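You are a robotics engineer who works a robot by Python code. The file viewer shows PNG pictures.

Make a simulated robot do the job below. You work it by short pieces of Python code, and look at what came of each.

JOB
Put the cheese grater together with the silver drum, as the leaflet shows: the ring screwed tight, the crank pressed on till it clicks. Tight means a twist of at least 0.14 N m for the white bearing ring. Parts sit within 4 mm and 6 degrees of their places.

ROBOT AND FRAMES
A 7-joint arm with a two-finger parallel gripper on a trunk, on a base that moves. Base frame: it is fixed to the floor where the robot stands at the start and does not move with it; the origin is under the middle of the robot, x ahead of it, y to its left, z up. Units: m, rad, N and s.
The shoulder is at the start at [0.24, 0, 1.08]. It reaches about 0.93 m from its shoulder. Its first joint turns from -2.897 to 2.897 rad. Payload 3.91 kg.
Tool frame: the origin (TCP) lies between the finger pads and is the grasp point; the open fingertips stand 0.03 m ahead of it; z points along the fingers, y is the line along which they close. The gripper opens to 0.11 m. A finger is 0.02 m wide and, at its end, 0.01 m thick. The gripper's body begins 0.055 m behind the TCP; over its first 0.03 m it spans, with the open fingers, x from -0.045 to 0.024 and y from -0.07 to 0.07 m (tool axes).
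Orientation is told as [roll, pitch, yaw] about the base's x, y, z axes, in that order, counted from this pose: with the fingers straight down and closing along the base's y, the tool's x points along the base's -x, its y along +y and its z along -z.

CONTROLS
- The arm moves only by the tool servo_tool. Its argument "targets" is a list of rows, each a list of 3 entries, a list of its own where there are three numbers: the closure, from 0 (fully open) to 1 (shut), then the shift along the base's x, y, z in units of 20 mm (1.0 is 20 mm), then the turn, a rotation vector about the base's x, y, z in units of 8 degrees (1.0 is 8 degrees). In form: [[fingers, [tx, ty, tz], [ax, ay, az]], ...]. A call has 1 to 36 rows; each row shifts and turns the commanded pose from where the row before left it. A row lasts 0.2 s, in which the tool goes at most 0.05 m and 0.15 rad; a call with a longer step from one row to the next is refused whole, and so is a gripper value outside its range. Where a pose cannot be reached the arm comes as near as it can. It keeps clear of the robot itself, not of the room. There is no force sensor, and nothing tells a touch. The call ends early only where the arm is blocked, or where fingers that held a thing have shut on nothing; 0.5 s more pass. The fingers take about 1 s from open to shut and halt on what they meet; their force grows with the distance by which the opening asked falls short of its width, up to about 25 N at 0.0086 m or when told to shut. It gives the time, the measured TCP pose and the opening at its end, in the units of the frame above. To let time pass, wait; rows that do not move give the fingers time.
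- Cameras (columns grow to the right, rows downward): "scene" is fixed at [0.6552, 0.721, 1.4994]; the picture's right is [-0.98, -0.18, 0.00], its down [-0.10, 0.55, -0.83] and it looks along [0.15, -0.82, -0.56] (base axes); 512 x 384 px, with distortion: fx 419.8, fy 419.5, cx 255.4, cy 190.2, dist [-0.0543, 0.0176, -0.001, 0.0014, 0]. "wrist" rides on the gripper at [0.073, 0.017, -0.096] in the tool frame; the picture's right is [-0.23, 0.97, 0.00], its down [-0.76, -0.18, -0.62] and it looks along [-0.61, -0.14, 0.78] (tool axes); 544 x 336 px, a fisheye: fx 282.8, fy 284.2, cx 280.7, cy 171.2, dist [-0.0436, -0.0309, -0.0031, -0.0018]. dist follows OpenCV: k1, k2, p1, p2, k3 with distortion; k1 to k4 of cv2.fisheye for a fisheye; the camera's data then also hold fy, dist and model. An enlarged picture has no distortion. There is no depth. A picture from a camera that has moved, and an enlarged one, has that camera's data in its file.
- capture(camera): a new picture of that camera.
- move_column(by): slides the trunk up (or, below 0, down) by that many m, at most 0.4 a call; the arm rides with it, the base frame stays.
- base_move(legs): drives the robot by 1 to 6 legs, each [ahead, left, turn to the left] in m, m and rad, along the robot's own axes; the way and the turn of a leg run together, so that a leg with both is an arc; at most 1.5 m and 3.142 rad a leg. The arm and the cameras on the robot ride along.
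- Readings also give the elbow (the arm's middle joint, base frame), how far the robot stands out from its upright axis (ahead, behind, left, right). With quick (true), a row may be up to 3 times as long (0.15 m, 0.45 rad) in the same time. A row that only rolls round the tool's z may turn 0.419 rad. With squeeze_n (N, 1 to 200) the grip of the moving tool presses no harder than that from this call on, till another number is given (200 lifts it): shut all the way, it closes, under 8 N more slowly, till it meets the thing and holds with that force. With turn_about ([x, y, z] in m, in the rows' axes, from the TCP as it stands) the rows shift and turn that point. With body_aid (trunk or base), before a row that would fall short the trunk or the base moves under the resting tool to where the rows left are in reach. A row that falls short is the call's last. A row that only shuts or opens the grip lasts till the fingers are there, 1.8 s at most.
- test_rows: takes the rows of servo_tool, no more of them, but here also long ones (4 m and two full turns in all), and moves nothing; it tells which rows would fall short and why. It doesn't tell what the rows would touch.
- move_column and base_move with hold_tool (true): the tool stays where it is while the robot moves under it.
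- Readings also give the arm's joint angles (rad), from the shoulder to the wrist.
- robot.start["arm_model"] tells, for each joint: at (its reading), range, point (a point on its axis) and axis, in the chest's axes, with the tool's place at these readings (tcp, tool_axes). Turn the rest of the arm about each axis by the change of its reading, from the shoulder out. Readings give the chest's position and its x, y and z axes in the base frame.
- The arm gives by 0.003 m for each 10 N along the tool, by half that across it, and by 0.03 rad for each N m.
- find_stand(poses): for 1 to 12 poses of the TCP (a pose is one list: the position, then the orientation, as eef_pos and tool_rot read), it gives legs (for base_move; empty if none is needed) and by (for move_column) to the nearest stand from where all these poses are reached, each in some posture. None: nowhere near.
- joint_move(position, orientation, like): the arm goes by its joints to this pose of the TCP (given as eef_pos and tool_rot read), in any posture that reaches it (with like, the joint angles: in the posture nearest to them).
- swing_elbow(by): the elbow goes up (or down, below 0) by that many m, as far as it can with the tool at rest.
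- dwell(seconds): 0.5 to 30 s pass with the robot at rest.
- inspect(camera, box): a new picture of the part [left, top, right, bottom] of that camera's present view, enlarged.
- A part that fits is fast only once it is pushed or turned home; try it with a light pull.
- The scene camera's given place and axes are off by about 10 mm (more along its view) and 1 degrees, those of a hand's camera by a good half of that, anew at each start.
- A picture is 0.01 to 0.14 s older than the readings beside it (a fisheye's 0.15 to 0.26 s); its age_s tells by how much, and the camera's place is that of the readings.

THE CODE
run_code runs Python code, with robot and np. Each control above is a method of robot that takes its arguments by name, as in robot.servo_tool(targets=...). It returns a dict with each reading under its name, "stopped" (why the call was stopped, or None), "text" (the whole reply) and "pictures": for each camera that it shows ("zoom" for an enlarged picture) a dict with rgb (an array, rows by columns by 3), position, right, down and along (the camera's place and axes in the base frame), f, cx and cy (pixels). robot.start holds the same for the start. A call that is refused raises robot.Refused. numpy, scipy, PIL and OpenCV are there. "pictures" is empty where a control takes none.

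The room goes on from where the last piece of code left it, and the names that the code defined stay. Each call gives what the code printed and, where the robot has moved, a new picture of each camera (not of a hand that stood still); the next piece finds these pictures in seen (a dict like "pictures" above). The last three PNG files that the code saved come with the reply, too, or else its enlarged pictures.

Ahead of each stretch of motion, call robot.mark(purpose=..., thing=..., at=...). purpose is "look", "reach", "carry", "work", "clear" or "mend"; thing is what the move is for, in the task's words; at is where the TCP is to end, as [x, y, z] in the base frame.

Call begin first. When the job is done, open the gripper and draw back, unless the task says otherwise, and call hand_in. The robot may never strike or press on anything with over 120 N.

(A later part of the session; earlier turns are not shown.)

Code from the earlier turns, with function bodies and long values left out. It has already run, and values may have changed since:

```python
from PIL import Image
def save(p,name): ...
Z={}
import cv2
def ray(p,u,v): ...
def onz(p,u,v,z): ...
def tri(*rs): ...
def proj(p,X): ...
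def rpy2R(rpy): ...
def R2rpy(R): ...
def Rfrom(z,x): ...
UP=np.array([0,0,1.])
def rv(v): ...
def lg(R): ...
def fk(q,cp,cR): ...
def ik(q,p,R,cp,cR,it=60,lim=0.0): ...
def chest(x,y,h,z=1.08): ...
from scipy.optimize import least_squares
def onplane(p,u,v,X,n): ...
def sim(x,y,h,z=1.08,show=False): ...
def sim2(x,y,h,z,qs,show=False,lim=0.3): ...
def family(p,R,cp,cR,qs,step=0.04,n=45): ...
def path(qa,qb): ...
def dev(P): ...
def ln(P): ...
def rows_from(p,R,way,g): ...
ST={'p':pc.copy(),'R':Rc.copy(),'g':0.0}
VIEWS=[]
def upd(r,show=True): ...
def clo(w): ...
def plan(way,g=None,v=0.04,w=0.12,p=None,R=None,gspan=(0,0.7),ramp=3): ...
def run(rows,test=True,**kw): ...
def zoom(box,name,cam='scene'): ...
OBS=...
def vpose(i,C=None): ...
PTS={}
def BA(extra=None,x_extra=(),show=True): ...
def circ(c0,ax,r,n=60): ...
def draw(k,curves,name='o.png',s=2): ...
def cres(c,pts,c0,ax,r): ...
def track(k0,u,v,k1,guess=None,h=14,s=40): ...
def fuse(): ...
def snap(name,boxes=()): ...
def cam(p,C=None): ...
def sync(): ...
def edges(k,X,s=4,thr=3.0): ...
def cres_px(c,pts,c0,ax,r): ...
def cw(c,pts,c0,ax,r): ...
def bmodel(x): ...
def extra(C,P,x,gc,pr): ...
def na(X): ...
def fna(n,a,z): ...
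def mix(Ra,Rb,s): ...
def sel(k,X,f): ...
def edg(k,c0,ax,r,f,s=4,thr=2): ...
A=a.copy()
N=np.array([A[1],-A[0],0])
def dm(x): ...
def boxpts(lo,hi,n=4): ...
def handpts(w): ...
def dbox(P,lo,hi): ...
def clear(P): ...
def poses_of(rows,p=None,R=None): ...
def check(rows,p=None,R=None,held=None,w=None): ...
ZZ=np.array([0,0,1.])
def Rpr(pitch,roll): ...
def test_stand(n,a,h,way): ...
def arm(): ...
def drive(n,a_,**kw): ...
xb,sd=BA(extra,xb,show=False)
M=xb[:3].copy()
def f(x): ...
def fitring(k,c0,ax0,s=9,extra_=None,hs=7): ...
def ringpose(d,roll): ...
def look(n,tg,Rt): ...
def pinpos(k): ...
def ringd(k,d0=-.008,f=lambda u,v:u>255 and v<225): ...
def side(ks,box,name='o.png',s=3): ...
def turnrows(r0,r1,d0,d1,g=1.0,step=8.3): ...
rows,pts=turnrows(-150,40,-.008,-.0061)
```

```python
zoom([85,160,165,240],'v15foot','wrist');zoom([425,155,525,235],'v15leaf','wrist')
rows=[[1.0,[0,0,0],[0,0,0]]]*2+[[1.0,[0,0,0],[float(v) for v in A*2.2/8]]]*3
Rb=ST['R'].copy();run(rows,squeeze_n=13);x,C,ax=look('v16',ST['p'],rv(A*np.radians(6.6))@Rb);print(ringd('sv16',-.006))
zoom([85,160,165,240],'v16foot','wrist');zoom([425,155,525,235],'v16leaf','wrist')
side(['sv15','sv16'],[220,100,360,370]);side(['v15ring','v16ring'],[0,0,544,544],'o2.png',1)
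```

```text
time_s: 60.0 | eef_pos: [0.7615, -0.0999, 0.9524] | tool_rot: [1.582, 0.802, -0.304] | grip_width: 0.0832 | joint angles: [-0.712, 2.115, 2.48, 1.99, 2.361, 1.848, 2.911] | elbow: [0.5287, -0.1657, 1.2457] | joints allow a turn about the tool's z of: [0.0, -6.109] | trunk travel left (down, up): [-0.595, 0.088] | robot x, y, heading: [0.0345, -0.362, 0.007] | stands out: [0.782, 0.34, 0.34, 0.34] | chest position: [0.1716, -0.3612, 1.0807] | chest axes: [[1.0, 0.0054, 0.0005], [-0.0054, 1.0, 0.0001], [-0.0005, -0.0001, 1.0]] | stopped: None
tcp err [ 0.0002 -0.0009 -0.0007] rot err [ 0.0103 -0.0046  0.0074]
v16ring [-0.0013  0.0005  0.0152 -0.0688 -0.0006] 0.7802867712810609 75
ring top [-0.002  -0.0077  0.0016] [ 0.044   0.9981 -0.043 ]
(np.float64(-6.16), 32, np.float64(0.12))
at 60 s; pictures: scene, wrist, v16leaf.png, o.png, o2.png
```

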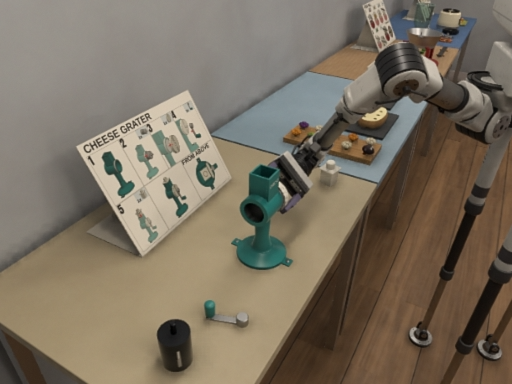

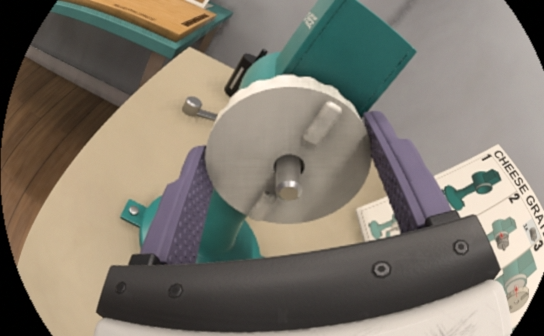

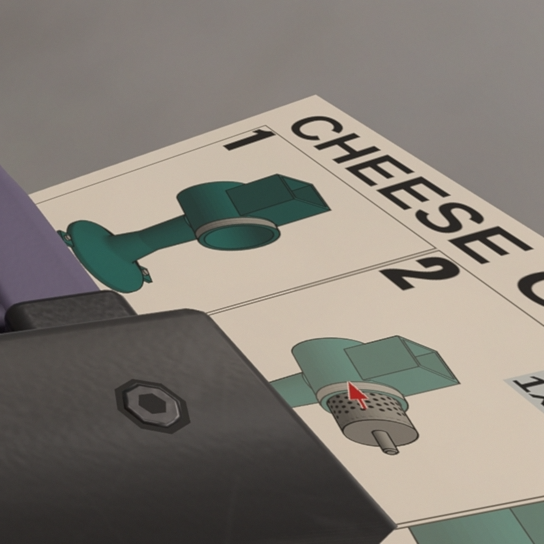

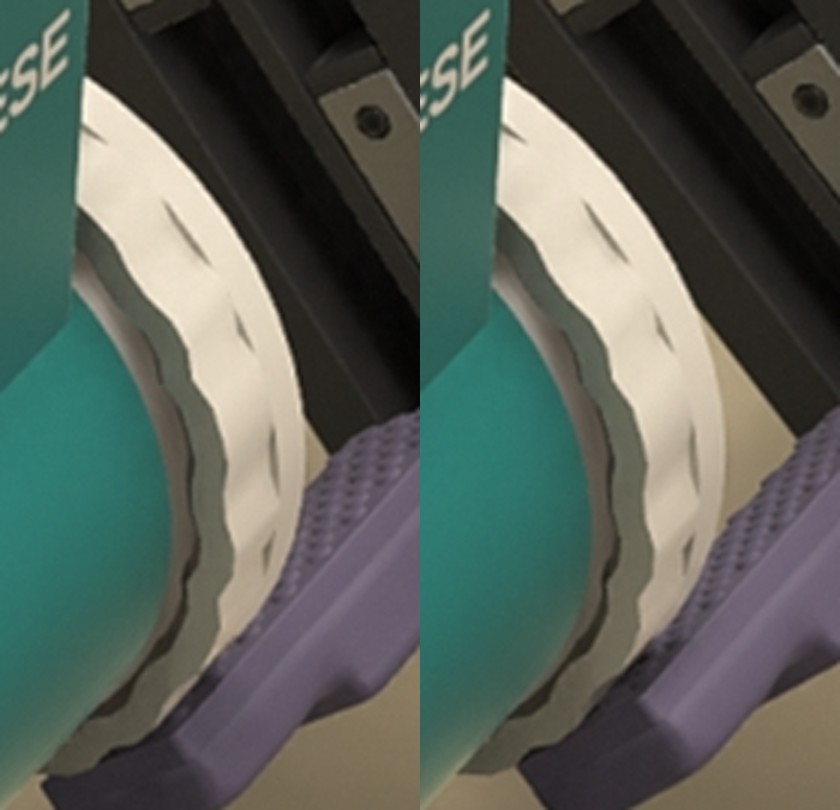

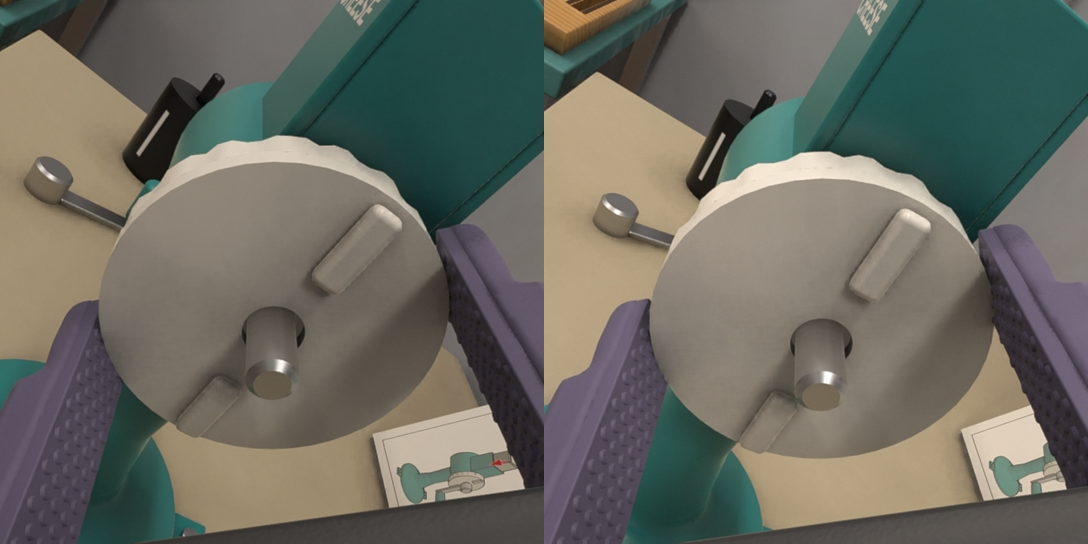

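```python
OBS['hub'].append(('v11crank',385,377));OBS['scrN'].append(('v11ring',54,158));OBS['scrN'].append(('v12ring',447.5,432));OBS['scrn'].append(('v12ring',174,457))
xb,sd=BA(extra,xb,show=False);print(xb);a,cs=bmodel(xb);M=xb[:3].copy();sync();HB=PTS['hub'];print(HB,na(HB))
c=cam('crank');print('hub dia',np.linalg.norm(onplane(c,320,213,HB,c['along'])-onplane(c,416,207,HB,c['along'])))
e1=onz(c,98,214,.805)-onz(c,321,250,.805);e2=onz(c,165,183,.805)-onz(c,320,208,.805);print([np.degrees(np.arctan2(e@A,e@N)) for e in(e1,e2)],na(onz(c,98,214,.805)-HB))
E=e1/np.linalg.norm(e1)+e2/np.linalg.norm(e2);E/=np.linalg.norm(E)
cur=[circ(HB,UP,.0095),circ(HB-.002*UP,UP,.0115),circ(HB-.019*UP,UP,.0115),np.array([HB+.068*E+z*UP for z in np.linspace(-.019,.025,20)])]
draw('crank',cur,'o.png');draw('v5crank',cur,'o2.png')
t=np.radians(20);Rk=Rfrom(-UP*np.cos(t)+E*np.sin(t),E);tip=np.array([HB[0],HB[1],.8062]);K=tip-.03*Rk[:,2]
R0_=ST['R'];way=[(ST['p']-.035*A,R0_),(fna(.68,.095,.975),mix(R0_,Rk,.3)),(fna(.615,.17,.99),mix(R0_,Rk,.55)),(fna(.62,.30,.965),mix(R0_,Rk,.8)),(K+.05*UP-.012*E,Rk),(K,Rk)]
ST['g']=0.0;rows=[[0.0,[0,0,0],[0,0,0]]]+plan(way,g=clo(.045),w=.145,gspan=(.2,.6));ST['g']=1.0
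check(rows);print(robot.test_rows(targets=rows)['text'],np.degrees(np.linalg.norm(lg(Rk@R0_.T))));print([na(R[:,2]).round(2) for p,R,g in poses_of(rows)[::4]])
```

```text
tool s1fing [ 0.0018 -0.0005]
  tool s1fing [0.0036 0.0009]
v1mouth mi 53 0.42; v1mouth mo 59 0.71; head fi 45 0.23; head fo 60 0.28; v2mouth mi 55 0.3; v2mouth mo 58 0.61; v5mouth mi 20 0.75; v5mouth mo 33 0.73; v5mouth fo 23 0.21; head mo 20 0.31; v7drum mi 36 0.74; v7drum mo 30 0.4; v7drum fo 25 0.19; cost 90.70645266216054 scene [-0.0021  0.0049 -0.0128  0.007  -0.0022 -0.0263] wrist [-0.0033 -0.0031 -0.0045  0.0065 -0.0001 -0.0022] sd [0.0004 0.0004 0.0004 0.0011 0.0008 0.001 ]
[ 0.7721 -0.0799  0.9492  1.2558  0.0841  0.0307  0.036   0.0259]
[0.782  0.1792 0.8188] [0.6886 0.4118 0.8188]
hub dia 0.025972992020856622
[np.float64(19.376808015940036), np.float64(19.260553191427384)] [ 0.067   0.0318 -0.0138]
21 {'table': (0.002, 20), 'barrel': (0.018, 0), 'hopper': (0.009, 0), 'pusher': (0.027, 2), 'black': (0.074, 20), 'leaf': (0.214, 0)}
would fall short: row 5, 6, 7, 8, 9, 10, 11, 12, 13, 14, 15, 16, 17, 18, 19 (row 5: joint 2, 7 at its end (1 is at the shoulder); short by 0.015 m and 0.122 rad; another posture of the arm reaches the last pose; with body_aid the robot looks for a place from which the rows are in reach) 120.92833483734518
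[array([-0.  ,  1.  ,  0.01]), array([ 0.2 ,  0.97, -0.1 ]), array([ 0.47,  0.79, -0.38]), array([ 0.54,  0.49, -0.69]), array([ 0.4 ,  0.2 , -0.89]), array([ 0.32,  0.11, -0.94])]
at 60 s; pictures: scene, wrist, o.png, o2.png
```

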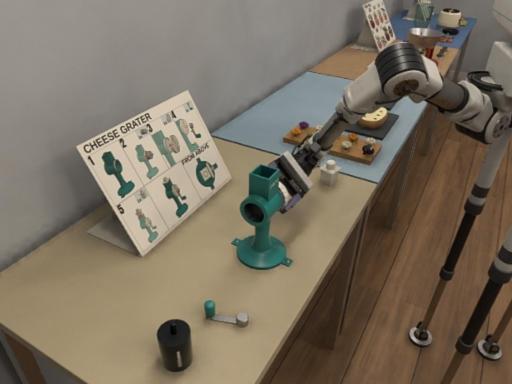

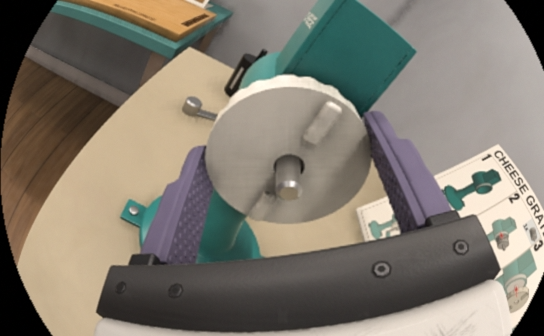

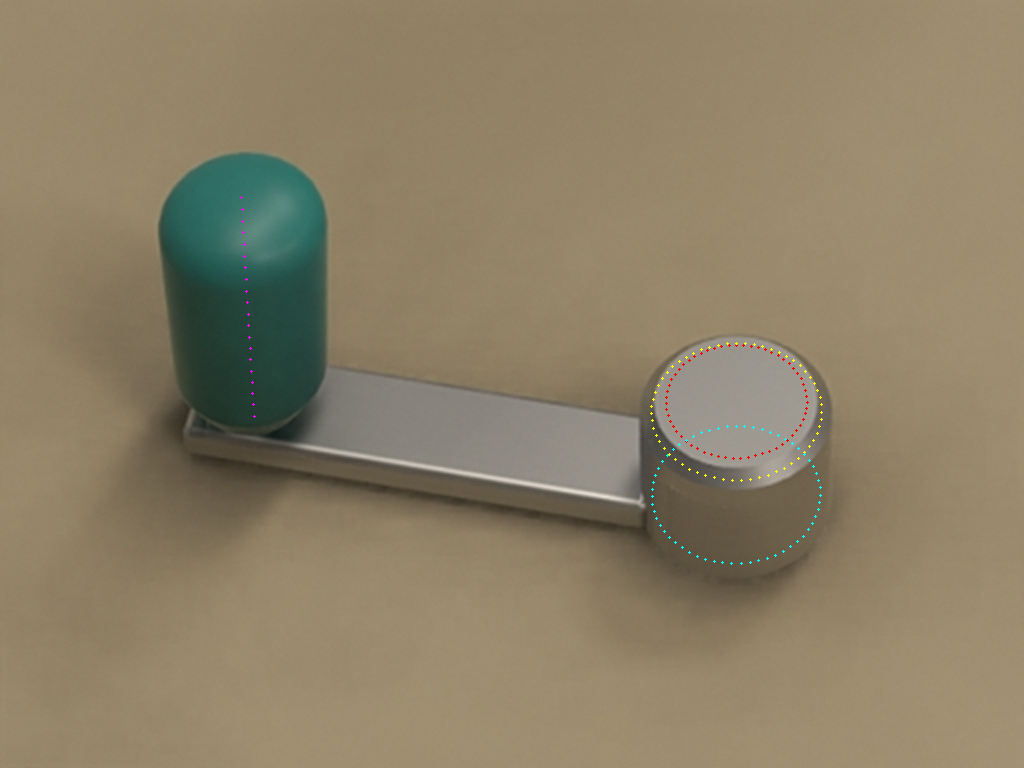

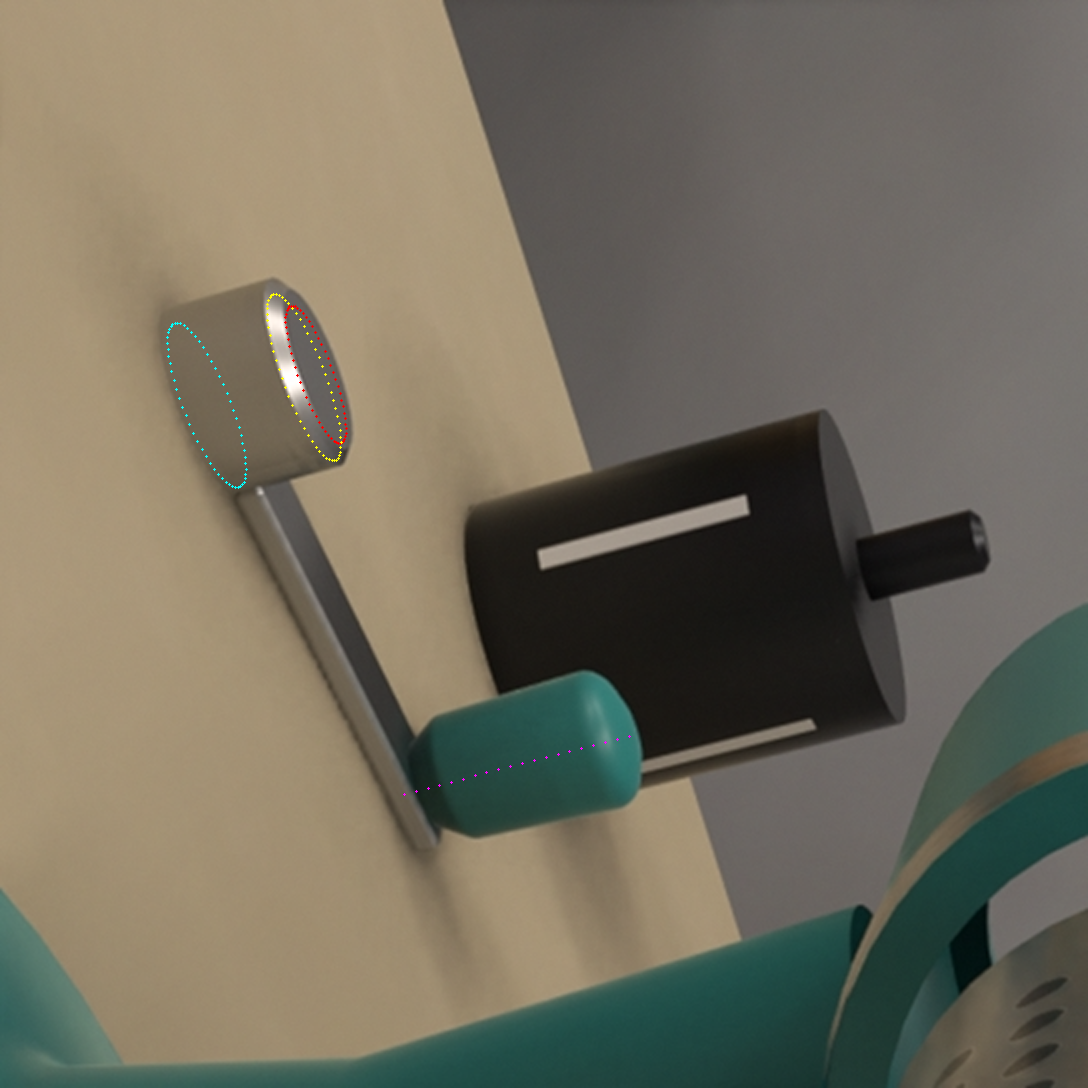

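```python
def mixr(Ra,Rb,s,st,near):
    ax=np.cross(Ra[:,2],Rb[:,2]);an=np.arctan2(np.linalg.norm(ax),Ra[:,2]@Rb[:,2]);w=ax/max(np.linalg.norm(ax),1e-9)*an
    tw=lg((rv(w)@Ra).T@Rb)[2];tw+=2*np.pi*np.round((np.radians(near)-tw)/2/np.pi);return rv(w*s)@Ra@rv(ZZ*tw*st)
mx=lambda s,st:mixr(R0_,Rk,s,st,-200)
way=[(ST['p']-.03*A,mx(0,.04)),(fna(.70,.09,.97),mx(.18,.28)),(fna(.615,.15,.985),mx(.45,.55)),(fna(.615,.29,.965),mx(.75,.8)),(K+.05*UP-.012*E,Rk),(K,Rk)]
ST['g']=0.0;rows=[[0.0,[0,0,0],[0,0,0]]]+plan(way,g=clo(.045),w=.148,gspan=(.2,.6));ST['g']=1.0
check(rows);print(robot.test_rows(targets=rows)['text'])
for i,(p,R,g) in enumerate(poses_of(rows)):
    if i%3==0:c=clear(handpts(.11*(1-g))@R.T+p);print(i,na(p).round(3),{k:round(float(v),3) for k,v in c.items() if v<.07})
```

```text
38 {'table': (0.002, 37), 'barrel': (0.018, 0), 'hopper': (0.009, 0), 'pusher': (0.033, 3), 'black': (0.074, 37), 'leaf': (0.214, 0)}
Traceback (most recent call last):
  File "code53", line 7, in <module>
    check(rows);print(robot.test_rows(targets=rows)['text'])
                      ~~~~~~~~~~~~~~~^^^^^^^^^^^^^^
Refused: the rows must be a list of 1 to 36 entries
at 60 s; pictures: none, as the robot has not moved
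```

```python
ST['g']=0.0;rows=plan(way[:-1],g=clo(.045),w=.148,gspan=(.2,.6));ST['g']=1.0
check(rows);print(robot.test_rows(targets=rows)['text'])
for i,(p,R,g) in enumerate(poses_of(rows)):
    if i%3==0:c=clear(handpts(.11*(1-g))@R.T+p);print(i,na(p).round(3),{k:round(float(v),3) for k,v in c.items() if v<.07})
print(robot.test_rows(targets=rows+rows_from(*way[-2],[way[-1]],.5))['text'])
```

```text
35 {'table': (0.052, 34), 'barrel': (0.019, 0), 'hopper': (0.018, 0), 'pusher': (0.033, 1), 'black': (0.087, 34), 'leaf': (0.214, 0)}
every row is in reach
0 [0.755 0.129 0.952] {'table': 0.068, 'barrel': 0.019, 'hopper': 0.018, 'pusher': 0.048}
3 [0.751 0.101 0.953] {'barrel': 0.034, 'hopper': 0.043, 'pusher': 0.043}
6 [0.727 0.092 0.962] {'barrel': 0.044, 'hopper': 0.045}
9 [0.699 0.09  0.97 ] {'barrel': 0.055, 'hopper': 0.065}
12 [0.665 0.1   0.977] {'barrel': 0.047, 'hopper': 0.065}
15 [0.63  0.124 0.983] {'barrel': 0.049, 'hopper': 0.064}
18 [0.615 0.153 0.985] {'barrel': 0.065}
21 [0.615 0.197 0.981] {'hopper': 0.06}
24 [0.615 0.253 0.973] {'barrel': 0.068, 'hopper': 0.062}
27 [0.617 0.307 0.959] {'barrel': 0.068, 'hopper': 0.038}
30 [0.638 0.358 0.926] {'barrel': 0.06, 'hopper': 0.058}
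33 [0.664 0.399 0.889] {'table': 0.055}
every row is in reach
at 60 s; pictures: scene, wrist
```

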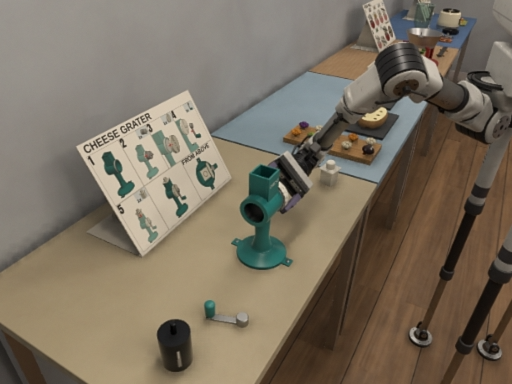

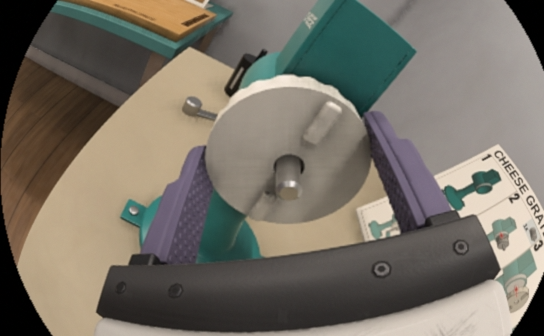

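```python
robot.mark(purpose='clear',thing='white bearing ring',at=way[0][0].tolist())
pb,Rb=ST['p'].copy(),ST['R'].copy()
run([[0.0,[0,0,0],[0,0,0]]],squeeze_n=200);x,C,ax=look('v17',pb,Rb);print(ringd('sv17',-.006));zoom([425,155,525,235],'v17leaf','wrist')
robot.mark(purpose='reach',thing='crank',at=K.tolist())
rows=plan(way[:-1],g=clo(.045),w=.148,gspan=(.2,.6));run(rows);snap('v18');sync();print(arm())
zoom([200,0,370,160],'v18crank','wrist');draw('v18crank',[circ(HB,UP,.0108),circ(HB-.002*UP,UP,.013),circ(HB-.019*UP,UP,.013)]);zoom([230,160,300,230],'s18')
```

```text
time_s: 60.7 | eef_pos: [0.7629, -0.1017, 0.9518] | tool_rot: [1.565, 0.806, -0.324] | grip_width: 0.1099 | joint angles: [-0.712, 2.115, 2.48, 1.993, 2.363, 1.836, 2.916] | elbow: [0.5287, -0.1657, 1.2457] | joints allow a turn about the tool's z of: [0.0, -6.109] | trunk travel left (down, up): [-0.595, 0.088] | robot x, y, heading: [0.0346, -0.3621, 0.007] | stands out: [0.793, 0.34, 0.34, 0.34] | chest position: [0.1719, -0.3611, 1.0806] | chest axes: [[1.0, 0.0053, 0.0003], [-0.0053, 1.0, 0.0], [-0.0003, 0.0, 1.0]] | stopped: None
tcp err [ 0.0011 -0.0006 -0.0018] rot err [-0.0107  0.0064 -0.0089]
v17ring [-0.0015  0.0011  0.0171  0.0042 -0.001 ] 0.060664039803507035 90
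ring top [-0.0006 -0.0067  0.0004] [ 0.002   1.     -0.0017]
(np.float64(-6.16), 30, np.float64(0.11))
time_s: 68.1 | eef_pos: [0.7611, 0.1783, 0.8849] | tool_rot: [0.0, 0.349, -3.119] | grip_width: 0.0453 | joint angles: [-1.299, 1.365, 1.122, 0.88, 1.857, 1.461, 0.487] | elbow: [0.3982, -0.0243, 1.0251] | joints allow a turn about the tool's z of: [2.443, -3.491] | trunk travel left (down, up): [-0.595, 0.088] | robot x, y, heading: [0.0345, -0.362, 0.007] | stands out: [0.788, 0.34, 0.592, 0.34] | chest position: [0.1716, -0.3606, 1.0805] | chest axes: [[1.0, 0.0054, 0.0], [-0.0054, 1.0, 0.0], [0.0, 0.0, 1.0]] | stopped: None
[[ 0.3695 -0.2591  1.1802]
 [ 0.3695 -0.2591  1.0802]
 [ 0.3645 -0.1535  1.0581]
 [ 0.3845  0.0975  1.0216]
 [ 0.4392  0.2045  1.0292]
 [ 0.6011  0.3818  1.0775]
 [ 0.6237  0.3896  1.0117]]
at 68 s; pictures: scene, wrist, v18crank.png, o.png, s18.png
```

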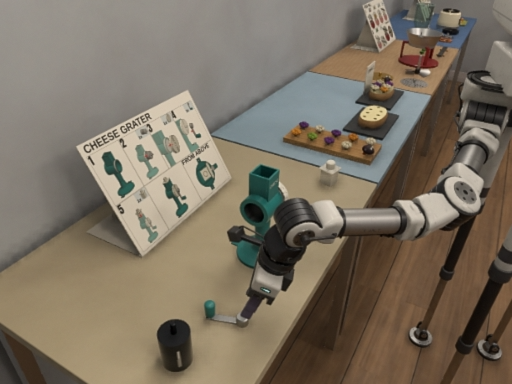

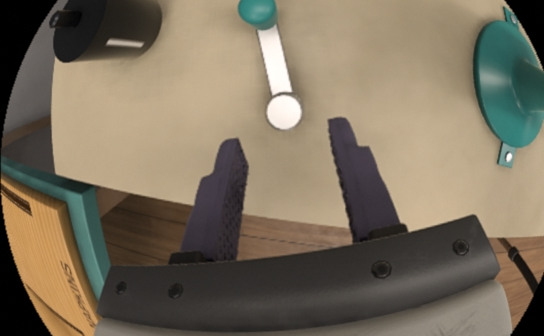

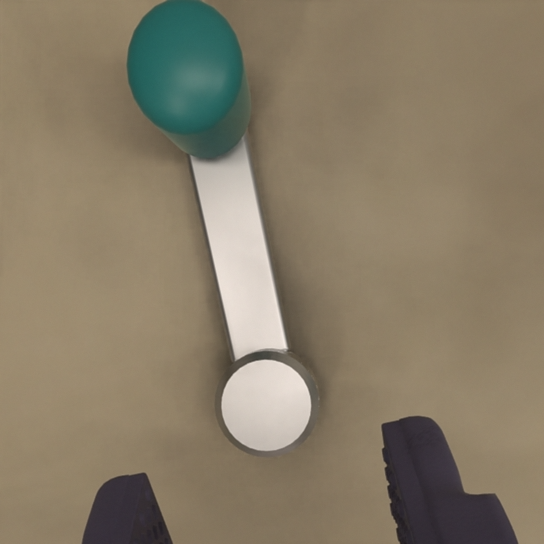

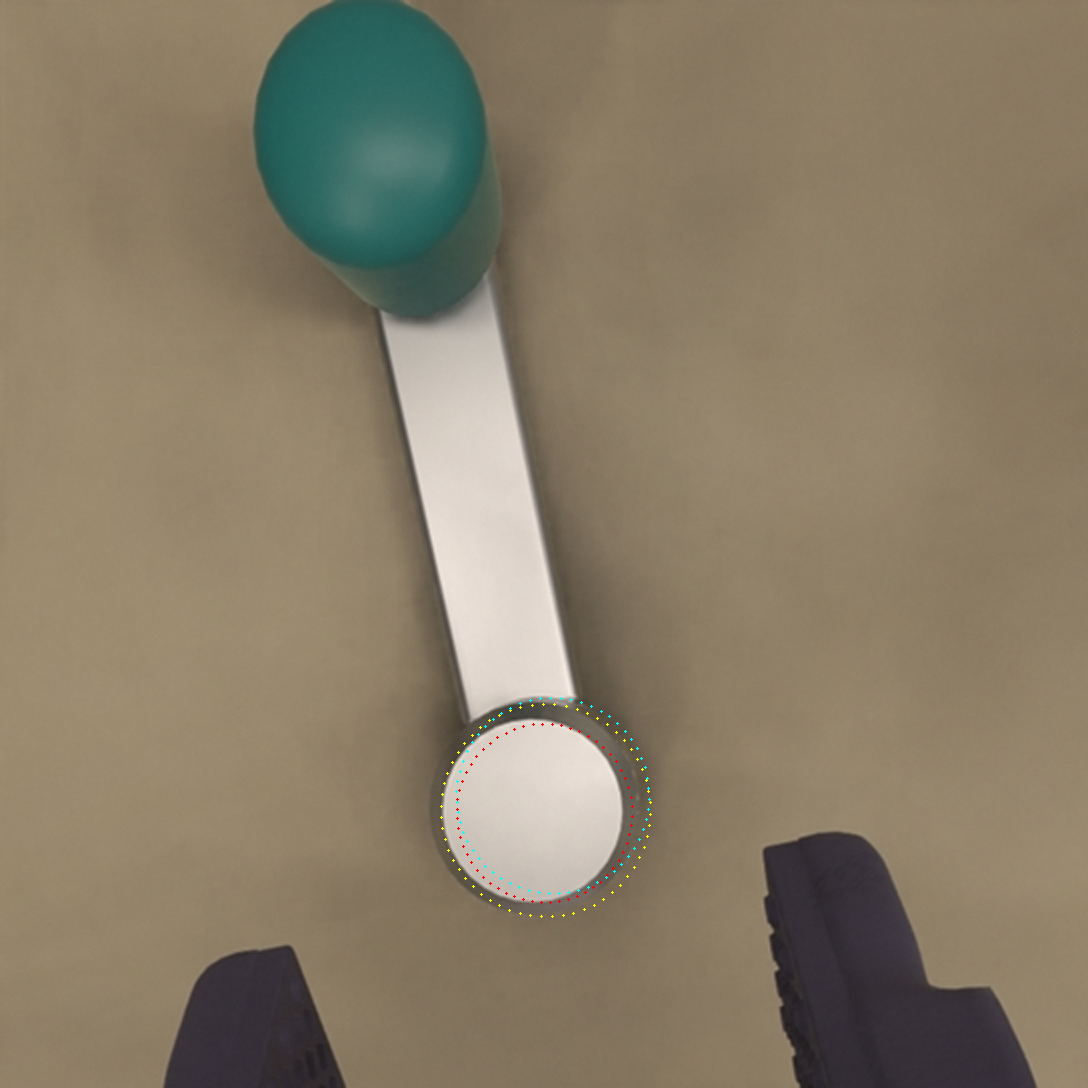

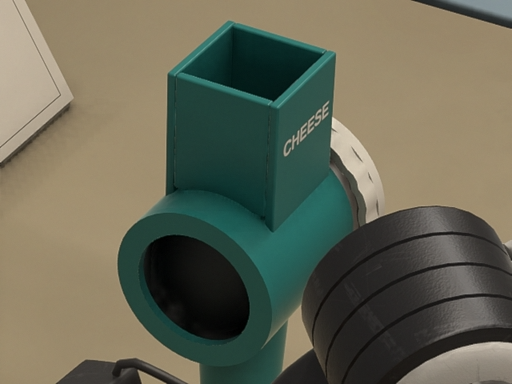

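```python
nl=np.cross(PTS['lscr1']-PTS['lscr2'],A);nl/=np.linalg.norm(nl)
pairs=[]
def addp(k0,k1,u,v,X0,n):
    t=track(k0,u,v,k1,s=30)
    if t[2]>.9:pairs.append((k1,onplane(cam(k0),u,v,X0,n),np.array(t[:2])))
    print(np.round(t,2),end=' ')
for u,v in [(248,138),(315,128),(425,272),(357,393),(110,255),(470,215)]:addp('v16leaf','v17leaf',u,v,PTS['lknob'],nl)
addp('v16ring','v17ring',76,205,HB,UP);addp('v16ring','v17ring',226,96,PTS['bpin'],A)
for u,v in [(370,218),(320,292),(240,398),(212,445)]:addp('v16ring','v17ring',u,v,M-.0095*A,A)
addp('v16ring','v17ring',277,396,M-.025*A,A);addp('v16ring','v17ring',328,18,M-.025*N,N);addp('v16ring','v17ring',440,440,PTS['lknob'],nl)
p16,R16=vpose(16)
def f(x):
    out=[]
    for k,X,uv in pairs:
        c=cam(dict(Z[k],view=16));Q=rv(x[3:]);c.update(position=p16+x[:3]+Q@(c['position']-p16),right=Q@c['right'],down=Q@c['down'],along=Q@c['along']);out.append(proj(c,X)[0]-uv)
    return np.concatenate(out)
r=least_squares(f,np.zeros(6),x_scale=1e-3);print('\n',VIEWS[16]['name'],na(r.x[:3]),na(r.x[3:]),np.abs(r.fun).max(),'twist',r.x[3:]@A/.03)
```

```text
[270.92 111.15   0.98] [338.5   99.52   0.93] [455.95 243.64   0.96] [386.26 368.24   0.9 ] [107.16 276.77   0.77] [446.8  187.02   0.61] [ 78.57 200.34   0.98] [200.47  99.38   0.77] [369.61 195.08   0.98] [320.46 272.65   0.98] [242.41 384.07   0.94] [215.97 433.2    0.95] [279.53 379.71   0.95] [304.98  33.02   0.66] [450.69 428.34   0.88] 
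 v16 [ 0.0019 -0.0005 -0.0038] [-0.0076  0.0286 -0.0051] 1.4822863662344616 twist 0.9525725435963389
at 68 s; pictures: none, as the robot has not moved
```

```python
H2=onz(cam('v18crank'),266,405,HB[2]);print(H2-HB);H2=.75*H2+.25*HB
K=np.array([H2[0],H2[1],.8065])-.03*Rk[:,2]+.0015*E
robot.mark(purpose='reach',thing='crank',at=K.tolist())
rows=plan([(K,Rk)],g=clo(.04),v=.02);rows.append([1.0,[0,0,0],[0,0,0]]);run(rows);snap('v19');sync();print(ST['p']-K)
zoom([190,20,380,210],'v19crank','wrist');zoom([195,280,275,340],'s19')
```

```text
[0.0007 0.0013 0.    ]
time_s: 70.1 | eef_pos: [0.775, 0.1806, 0.835] | tool_rot: [-0.001, 0.349, -3.122] | grip_width: 0.025 | joint angles: [-1.239, 1.325, 1.145, 0.768, 1.869, 1.374, 0.543] | elbow: [0.4162, -0.0366, 1.0051] | joints allow a turn about the tool's z of: [2.443, -3.665] | trunk travel left (down, up): [-0.595, 0.088] | robot x, y, heading: [0.0345, -0.362, 0.007] | stands out: [0.802, 0.34, 0.595, 0.34] | chest position: [0.1717, -0.3606, 1.0805] | chest axes: [[1.0, 0.0054, 0.0], [-0.0054, 1.0, 0.0], [0.0, 0.0, 1.0]] | stopped: None
[0.0005 0.0009 0.0001]
at 70 s; pictures: scene, wrist, v19crank.png, s19.png
```

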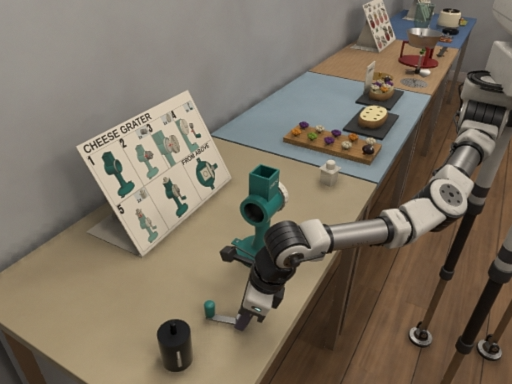

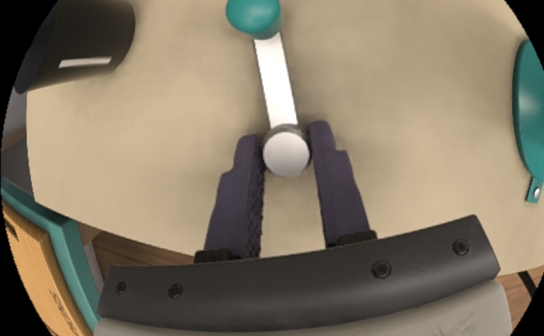

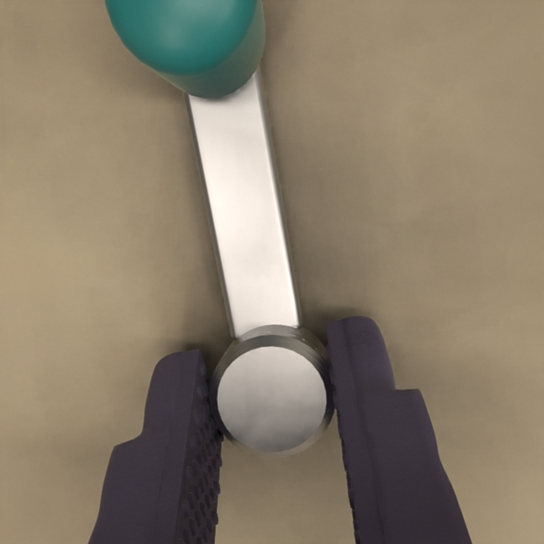

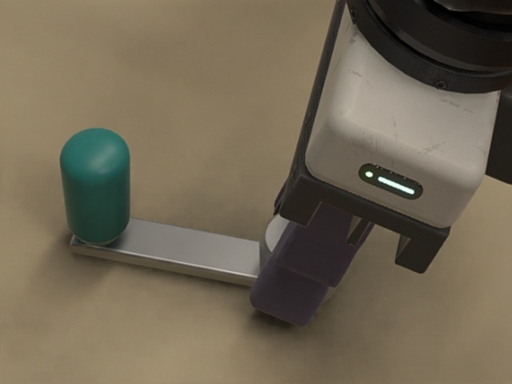

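```python
Hh=onz(cam('v19crank'),272,399,HB[2]);KT=ST['R'].T@(Hh-ST['p']);KA=ST['R'].T@-UP
c=cam('v19crank');e=(onz(c,189,100,.805)-onz(c,232,335,.805))+(onz(c,259,75,.805)-onz(c,298,325,.805));KE=ST['R'].T@(e/np.linalg.norm(e));print(KT,KA,KE)
PIN,er=tri(ray(cam('v13ring'),277,364),ray(cam('v14ring'),276,374.5),ray(cam('v15ring'),272,384.5),ray(cam('v17ring'),279.5,379.7));print(na(PIN-M),er)
FK_=Rfrom(KA,KE);Rp=Rfrom(A,-UP)@FK_.T
def hubpose(d):return (PIN+(d-.019)*A-Rp@KT,Rp)   # d: hub's mouth past the pin's tip
crankpts=np.vstack([circ(KT+.019*KA,KA,.013,8),circ(KT+.019*KA+.068*KE,KA,.012,8),circ(KT-.026*KA+.068*KE,KA,.012,8)])
R0_=ST['R'];mx=lambda s:mix(R0_,Rp,s)
way=[(ST['p']+.045*UP-.01*N,R0_),(fna(.61,.29,.95),mx(.25)),(fna(.615,.15,.975),mx(.55)),(fna(.69,.075,.97),mx(.85)),hubpose(-.022)]
rows=plan(way,w=.13);check(rows,held=crankpts,w=.026);print(robot.test_rows(targets=rows+rows_from(*way[-1],[hubpose(.025)],1.0))['text'],np.degrees(np.linalg.norm(lg(Rp@R0_.T))))
for i,(p,R,g) in enumerate(poses_of(rows)):
    if i%2==0:c=clear(np.vstack([handpts(.026),crankpts])@R.T+p);print(i,na(p).round(3),{k:round(float(v),3) for k,v in c.items() if v<.07})
```

```text
[0.0016 0.     0.0176] [-0.3421  0.0002  0.9397] [0.9388 0.0421 0.3418]
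[-0.0003 -0.0249 -0.0001] [0.0009903189558945235, 0.0006943773262440713, 0.0013161843734056605, 0.00025356812198890544]
21 {'table': (0.012, 0), 'barrel': (0.032, 7), 'hopper': (0.014, 7), 'pusher': (0.075, 18), 'black': (0.073, 0), 'leaf': (0.226, 20)}
every row is in reach 130.0824972378769
0 [0.678 0.411 0.848] {'table': 0.012}
2 [0.659 0.403 0.899] {'table': 0.058}
4 [0.624 0.344 0.933] {'barrel': 0.058, 'hopper': 0.056}
6 [0.61  0.279 0.953] {'barrel': 0.039, 'hopper': 0.019}
8 [0.611 0.221 0.966] {'barrel': 0.034, 'hopper': 0.021}
10 [0.614 0.168 0.974] {'barrel': 0.043, 'hopper': 0.057}
12 [0.622 0.128 0.975] {'hopper': 0.068}
14 [0.65  0.092 0.973] {'barrel': 0.066}
16 [0.688 0.075 0.97 ] {'barrel': 0.055}
18 [0.733 0.077 0.962] {'barrel': 0.05, 'hopper': 0.065}
20 [0.758 0.08  0.957] {'table': 0.069, 'barrel': 0.047, 'hopper': 0.062}
at 70 s; pictures: scene, wrist
```

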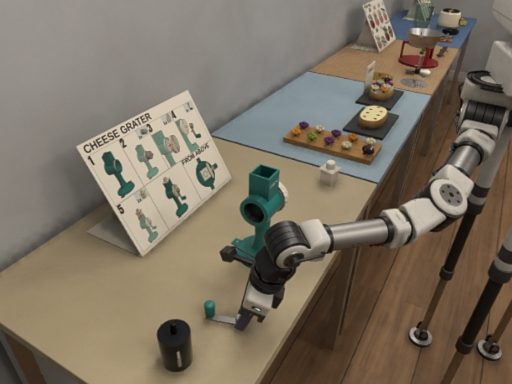

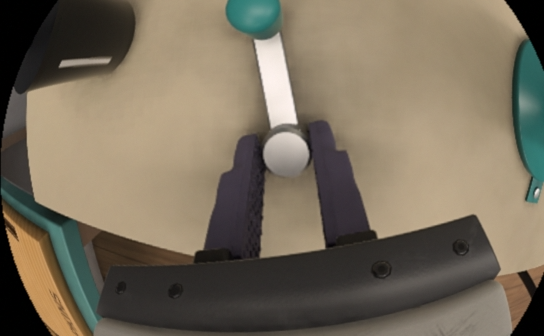

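```python
way=[(ST['p']+.045*UP-.012*N,R0_),(fna(.585,.30,.965),mx(.22)),(fna(.60,.15,.98),mx(.55)),(fna(.69,.08,.97),mx(.85)),hubpose(-.024),hubpose(-.012)]
rows=plan(way,w=.13);check(rows,held=crankpts,w=.026)
robot.mark(purpose='carry',thing='crank',at=hubpose(.013)[0].tolist())
run(rows);snap('v20');sync();print(na(ST['p']-way[-1][0]),na(lg(ST['R']@Rp.T)))
zoom([190,20,380,210],'v20crank','wrist');zoom([250,160,320,230],'s20')
T=ST['p']+ST['R']@KT;ax=ST['R']@KA
draw('v20crank',[circ(T,ax,.011),circ(M-.0065*A,A,.0423,120),circ(PIN,A,.006),circ(T+.019*ax,ax,.013)])
```

```text
22 {'table': (0.012, 0), 'barrel': (0.037, 21), 'hopper': (0.036, 8), 'pusher': (0.076, 19), 'black': (0.073, 0), 'leaf': (0.226, 20)}
time_s: 75.0 | eef_pos: [0.7507, -0.149, 0.9561] | tool_rot: [-0.128, -1.215, 1.379] | grip_width: 0.025 | joint angles: [-0.995, 1.976, 1.984, 2.1, 2.304, 1.871, 0.759] | elbow: [0.481, -0.0978, 1.208] | joints allow a turn about the tool's z of: [2.269, -3.84] | trunk travel left (down, up): [-0.595, 0.088] | robot x, y, heading: [0.0345, -0.362, 0.007] | stands out: [0.757, 0.34, 0.343, 0.34] | chest position: [0.1727, -0.3615, 1.0796] | chest axes: [[1.0, 0.0054, 0.0], [-0.0054, 1.0, 0.0001], [0.0, -0.0001, 1.0]] | stopped: None
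[ 0.0006 -0.0006 -0.0005] [-0.0043 -0.003   0.001 ]
at 75 s; pictures: scene, wrist, v20crank.png, s20.png, o.png
```

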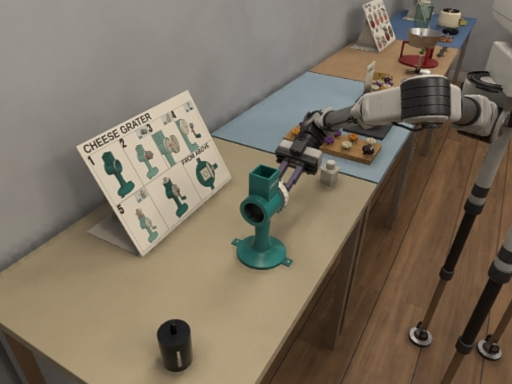

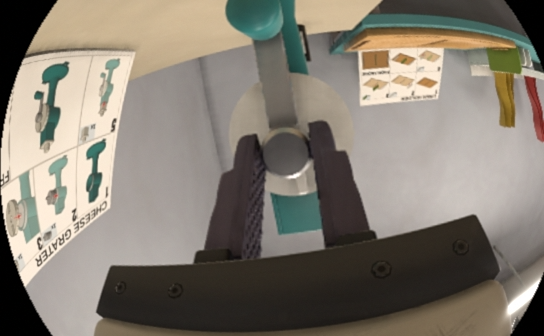

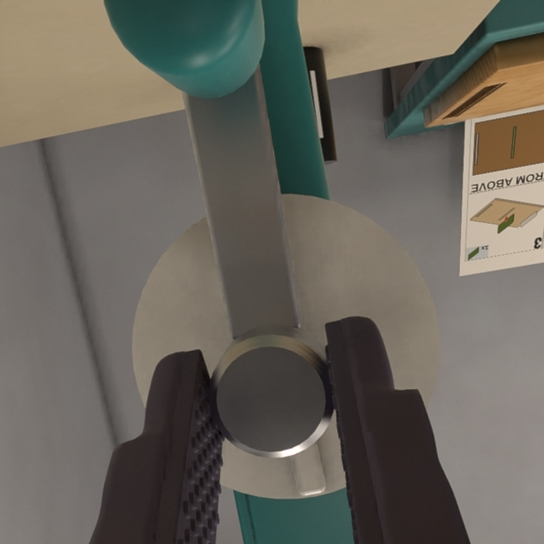

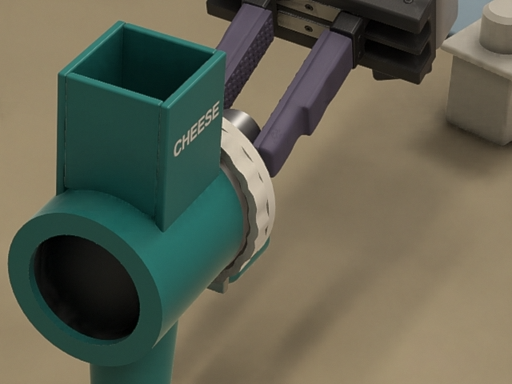

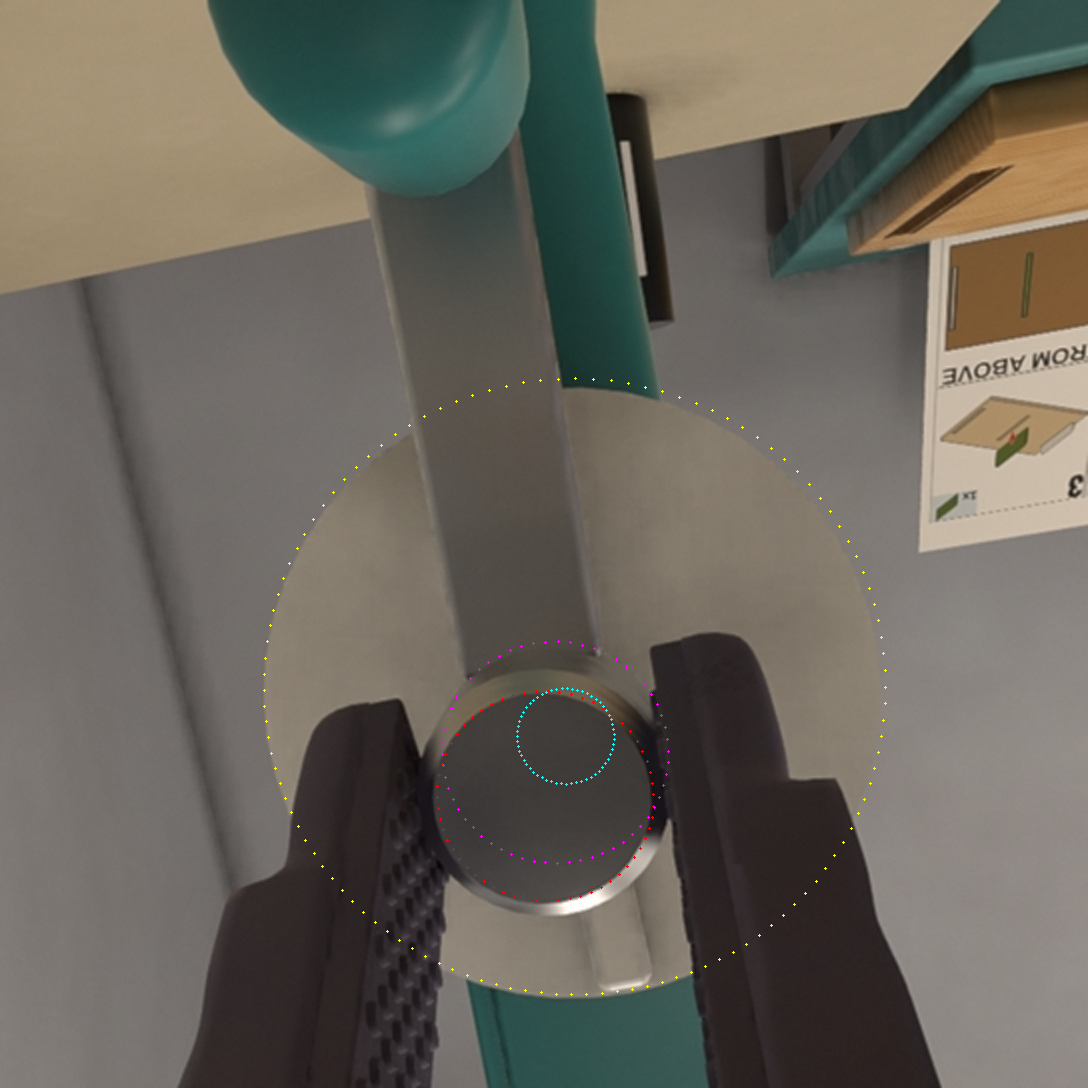

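```python
def ringoff(k):
    e=edges(k,circ(M-.0065*A,A,.0423,120),6,1.5)
    r=least_squares(lambda x:cres_px(cam(k),e,M-.0065*A+x,A,.0423),np.zeros(3),x_scale=1e-3,loss='cauchy',f_scale=.7);return r.x,np.median(np.abs(r.fun)),len(e)
off,q_,n_=ringoff('v20crank');print(na(off),q_,n_,'hub mouth vs pin',na(T+.019*ax-PIN-off))
def hp(d):p,R=hubpose(d);return (p+off-(off@A)*A,R)
rows=plan([hp(-.005),hp(.007)],v=.006);print(len(rows));run(rows)
def lookk(n,tg):
    snap(n);sync();print('tcp err',na(ST['p']-tg),na(lg(ST['R']@Rp.T)));zoom([190,20,380,210],n+'crank','wrist');zoom([250,160,320,230],'s'+n)
    o,q_,n_=ringoff(n+'crank');print('ring off',na(o),q_,n_,'hub mouth vs pin (if no slip)',na(ST['p']+ST['R']@(KT+.019*KA)-PIN-o),'hub track',np.round(track('v20crank',272,399,n+'crank',h=62,s=25),2),'knob',np.round(track('v20crank',205,70,n+'crank',h=35,s=25),2))
lookk('v21',hp(.007)[0])
```

```text
[0.0006 0.0013 0.001 ] 0.19676140185946805 95 hub mouth vs pin [ 0.     -0.014  -0.0017]
6
time_s: 76.5 | eef_pos: [0.7562, -0.1296, 0.9584] | tool_rot: [-0.121, -1.221, 1.373] | grip_width: 0.025 | joint angles: [-1.016, 1.986, 2.0, 2.072, 2.325, 1.829, 0.785] | elbow: [0.4755, -0.0899, 1.211] | joints allow a turn about the tool's z of: [2.269, -4.014] | trunk travel left (down, up): [-0.595, 0.088] | robot x, y, heading: [0.0345, -0.362, 0.007] | stands out: [0.763, 0.34, 0.347, 0.34] | chest position: [0.1728, -0.3614, 1.0796] | chest axes: [[1.0, 0.0054, -0.0001], [-0.0054, 1.0, 0.0], [0.0001, 0.0, 1.0]] | stopped: None
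tcp err [-0.0004  0.     -0.0002] [0.0026 0.0004 0.0015]
ring off [0.001  0.0011 0.0005] 0.20483547211036632 94 hub mouth vs pin (if no slip) [-0.0008  0.006   0.0004] hub track [271.94 398.99   0.97] knob [203.73  69.31   0.89]
at 77 s; pictures: scene, wrist, v21crank.png, sv21.png
```

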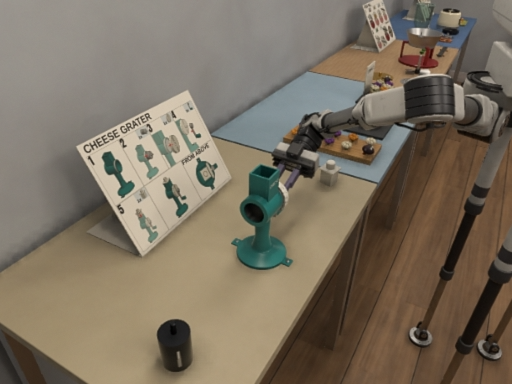

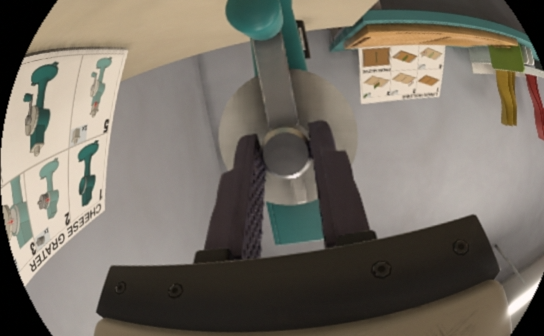

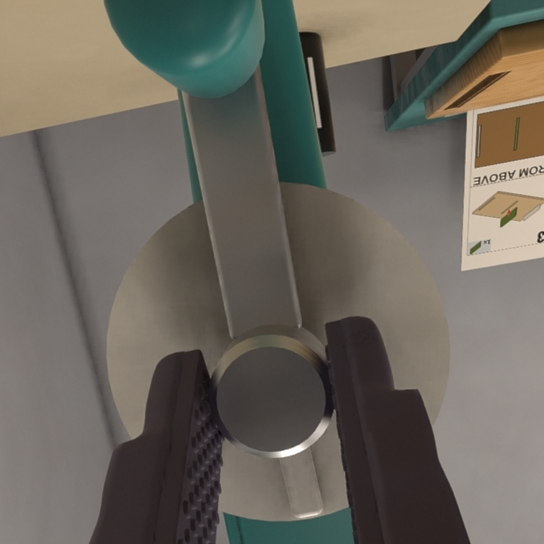

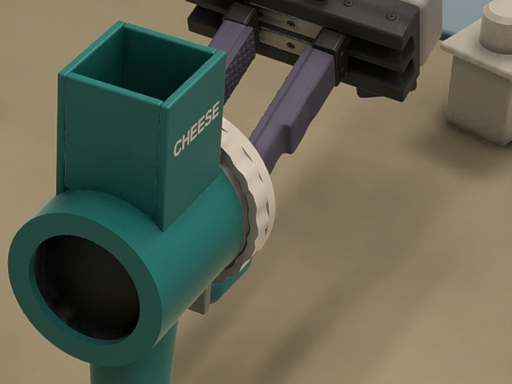

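```python
off=fna(.0008,0,.0007)
robot.mark(purpose='work',thing='crank',at=hp(.014)[0].tolist())
rows=plan([hp(.022)],v=.005);print(len(rows));run(rows);lookk('v22',hp(.022)[0])
```

```text
6
time_s: 77.9 | eef_pos: [0.7576, -0.1207, 0.9581] | tool_rot: [-0.115, -1.215, 1.366] | grip_width: 0.0253 | joint angles: [-1.028, 1.99, 2.004, 2.058, 2.328, 1.799, 0.799] | elbow: [0.4708, -0.0885, 1.212] | joints allow a turn about the tool's z of: [2.269, -4.014] | trunk travel left (down, up): [-0.595, 0.088] | robot x, y, heading: [0.0345, -0.3621, 0.007] | stands out: [0.766, 0.34, 0.349, 0.34] | chest position: [0.1707, -0.3622, 1.0798] | chest axes: [[1.0, 0.0051, 0.0005], [-0.0051, 1.0, 0.0008], [-0.0005, -0.0008, 1.0]] | stopped: None
tcp err [-0.0006 -0.0063  0.0001] [-0.0048  0.0016  0.0008]
ring off [-0.0005  0.0024  0.0005] 0.19186814619499448 86 hub mouth vs pin (if no slip) [0.0007 0.0133 0.0002] hub track [271.36 399.93   0.91] knob [201.92  66.73   0.98]
at 78 s; pictures: scene, wrist, v22crank.png, sv22.png
```

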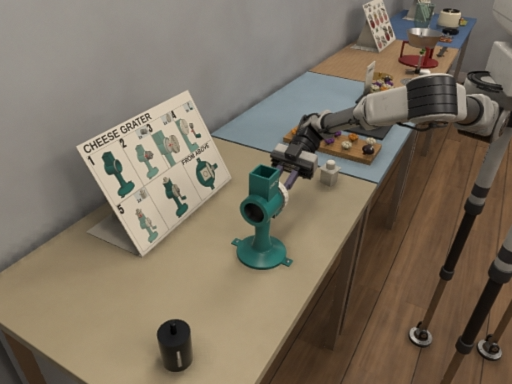

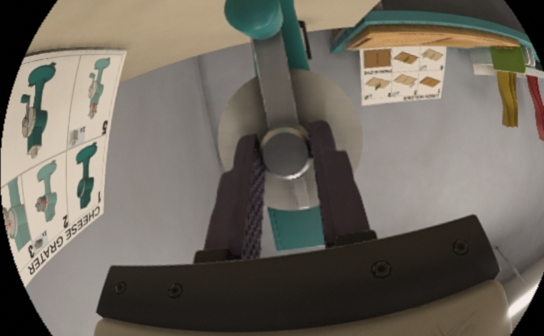

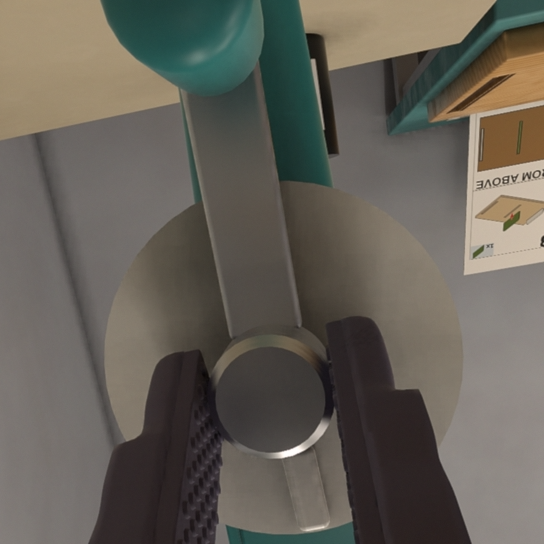

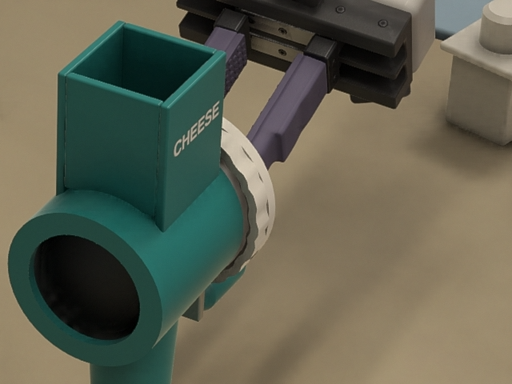

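```python
def along(d,n=2,g=1.0):return [[g,[float(v) for v in A*d/n/.02],[0,0,0]]]*n
p22=ST['p'].copy()
run(along(-.0045));lookk('v23',p22)
if (ST['p']-p22)@A>-.0017:
    run(along(-.006));lookk('v24',p22)
```

```text
time_s: 78.5 | eef_pos: [0.7576, -0.1207, 0.9581] | tool_rot: [-0.115, -1.217, 1.368] | grip_width: 0.025 | joint angles: [-1.026, 1.99, 2.004, 2.059, 2.327, 1.803, 0.798] | elbow: [0.4708, -0.0885, 1.212] | joints allow a turn about the tool's z of: [2.269, -4.014] | trunk travel left (down, up): [-0.595, 0.088] | robot x, y, heading: [0.0346, -0.3619, 0.007] | stands out: [0.766, 0.34, 0.349, 0.34] | chest position: [0.1719, -0.36, 1.0786] | chest axes: [[1.0, 0.0057, 0.0002], [-0.0057, 1.0, 0.0004], [-0.0002, -0.0004, 1.0]] | stopped: None
tcp err [-0.     -0.0004  0.0001] [-0.0033  0.0022  0.002 ]
ring off [0.0001 0.0006 0.0008] 0.133219792906157 91 hub mouth vs pin (if no slip) [ 0.0001  0.0147 -0.0001] hub track [271.57 400.83   0.9 ] knob [199.29  64.04   0.94]
time_s: 79.2 | eef_pos: [0.7566, -0.1232, 0.9568] | tool_rot: [-0.119, -1.22, 1.37] | grip_width: 0.025 | joint angles: [-1.021, 1.99, 2.005, 2.065, 2.327, 1.812, 0.791] | elbow: [0.4719, -0.0912, 1.2129] | joints allow a turn about the tool's z of: [2.269, -4.014] | trunk travel left (down, up): [-0.595, 0.088] | robot x, y, heading: [0.0346, -0.3619, 0.007] | stands out: [0.765, 0.34, 0.349, 0.34] | chest position: [0.1722, -0.3595, 1.0786] | chest axes: [[1.0, 0.0059, -0.0002], [-0.0059, 1.0, -0.0002], [0.0002, 0.0002, 1.0]] | stopped: None
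tcp err [-0.0004 -0.0032 -0.0002] [0.0006 0.0006 0.0009]
ring off [-0.0006 -0.0021  0.0008] 0.17964524668971835 82 hub mouth vs pin (if no slip) [ 0.0004  0.0146 -0.0002] hub track [271.55 400.83   0.89] knob [199.9   64.14   0.96]
at 79 s; pictures: scene, wrist, sv23.png, v24crank.png, sv24.png
```

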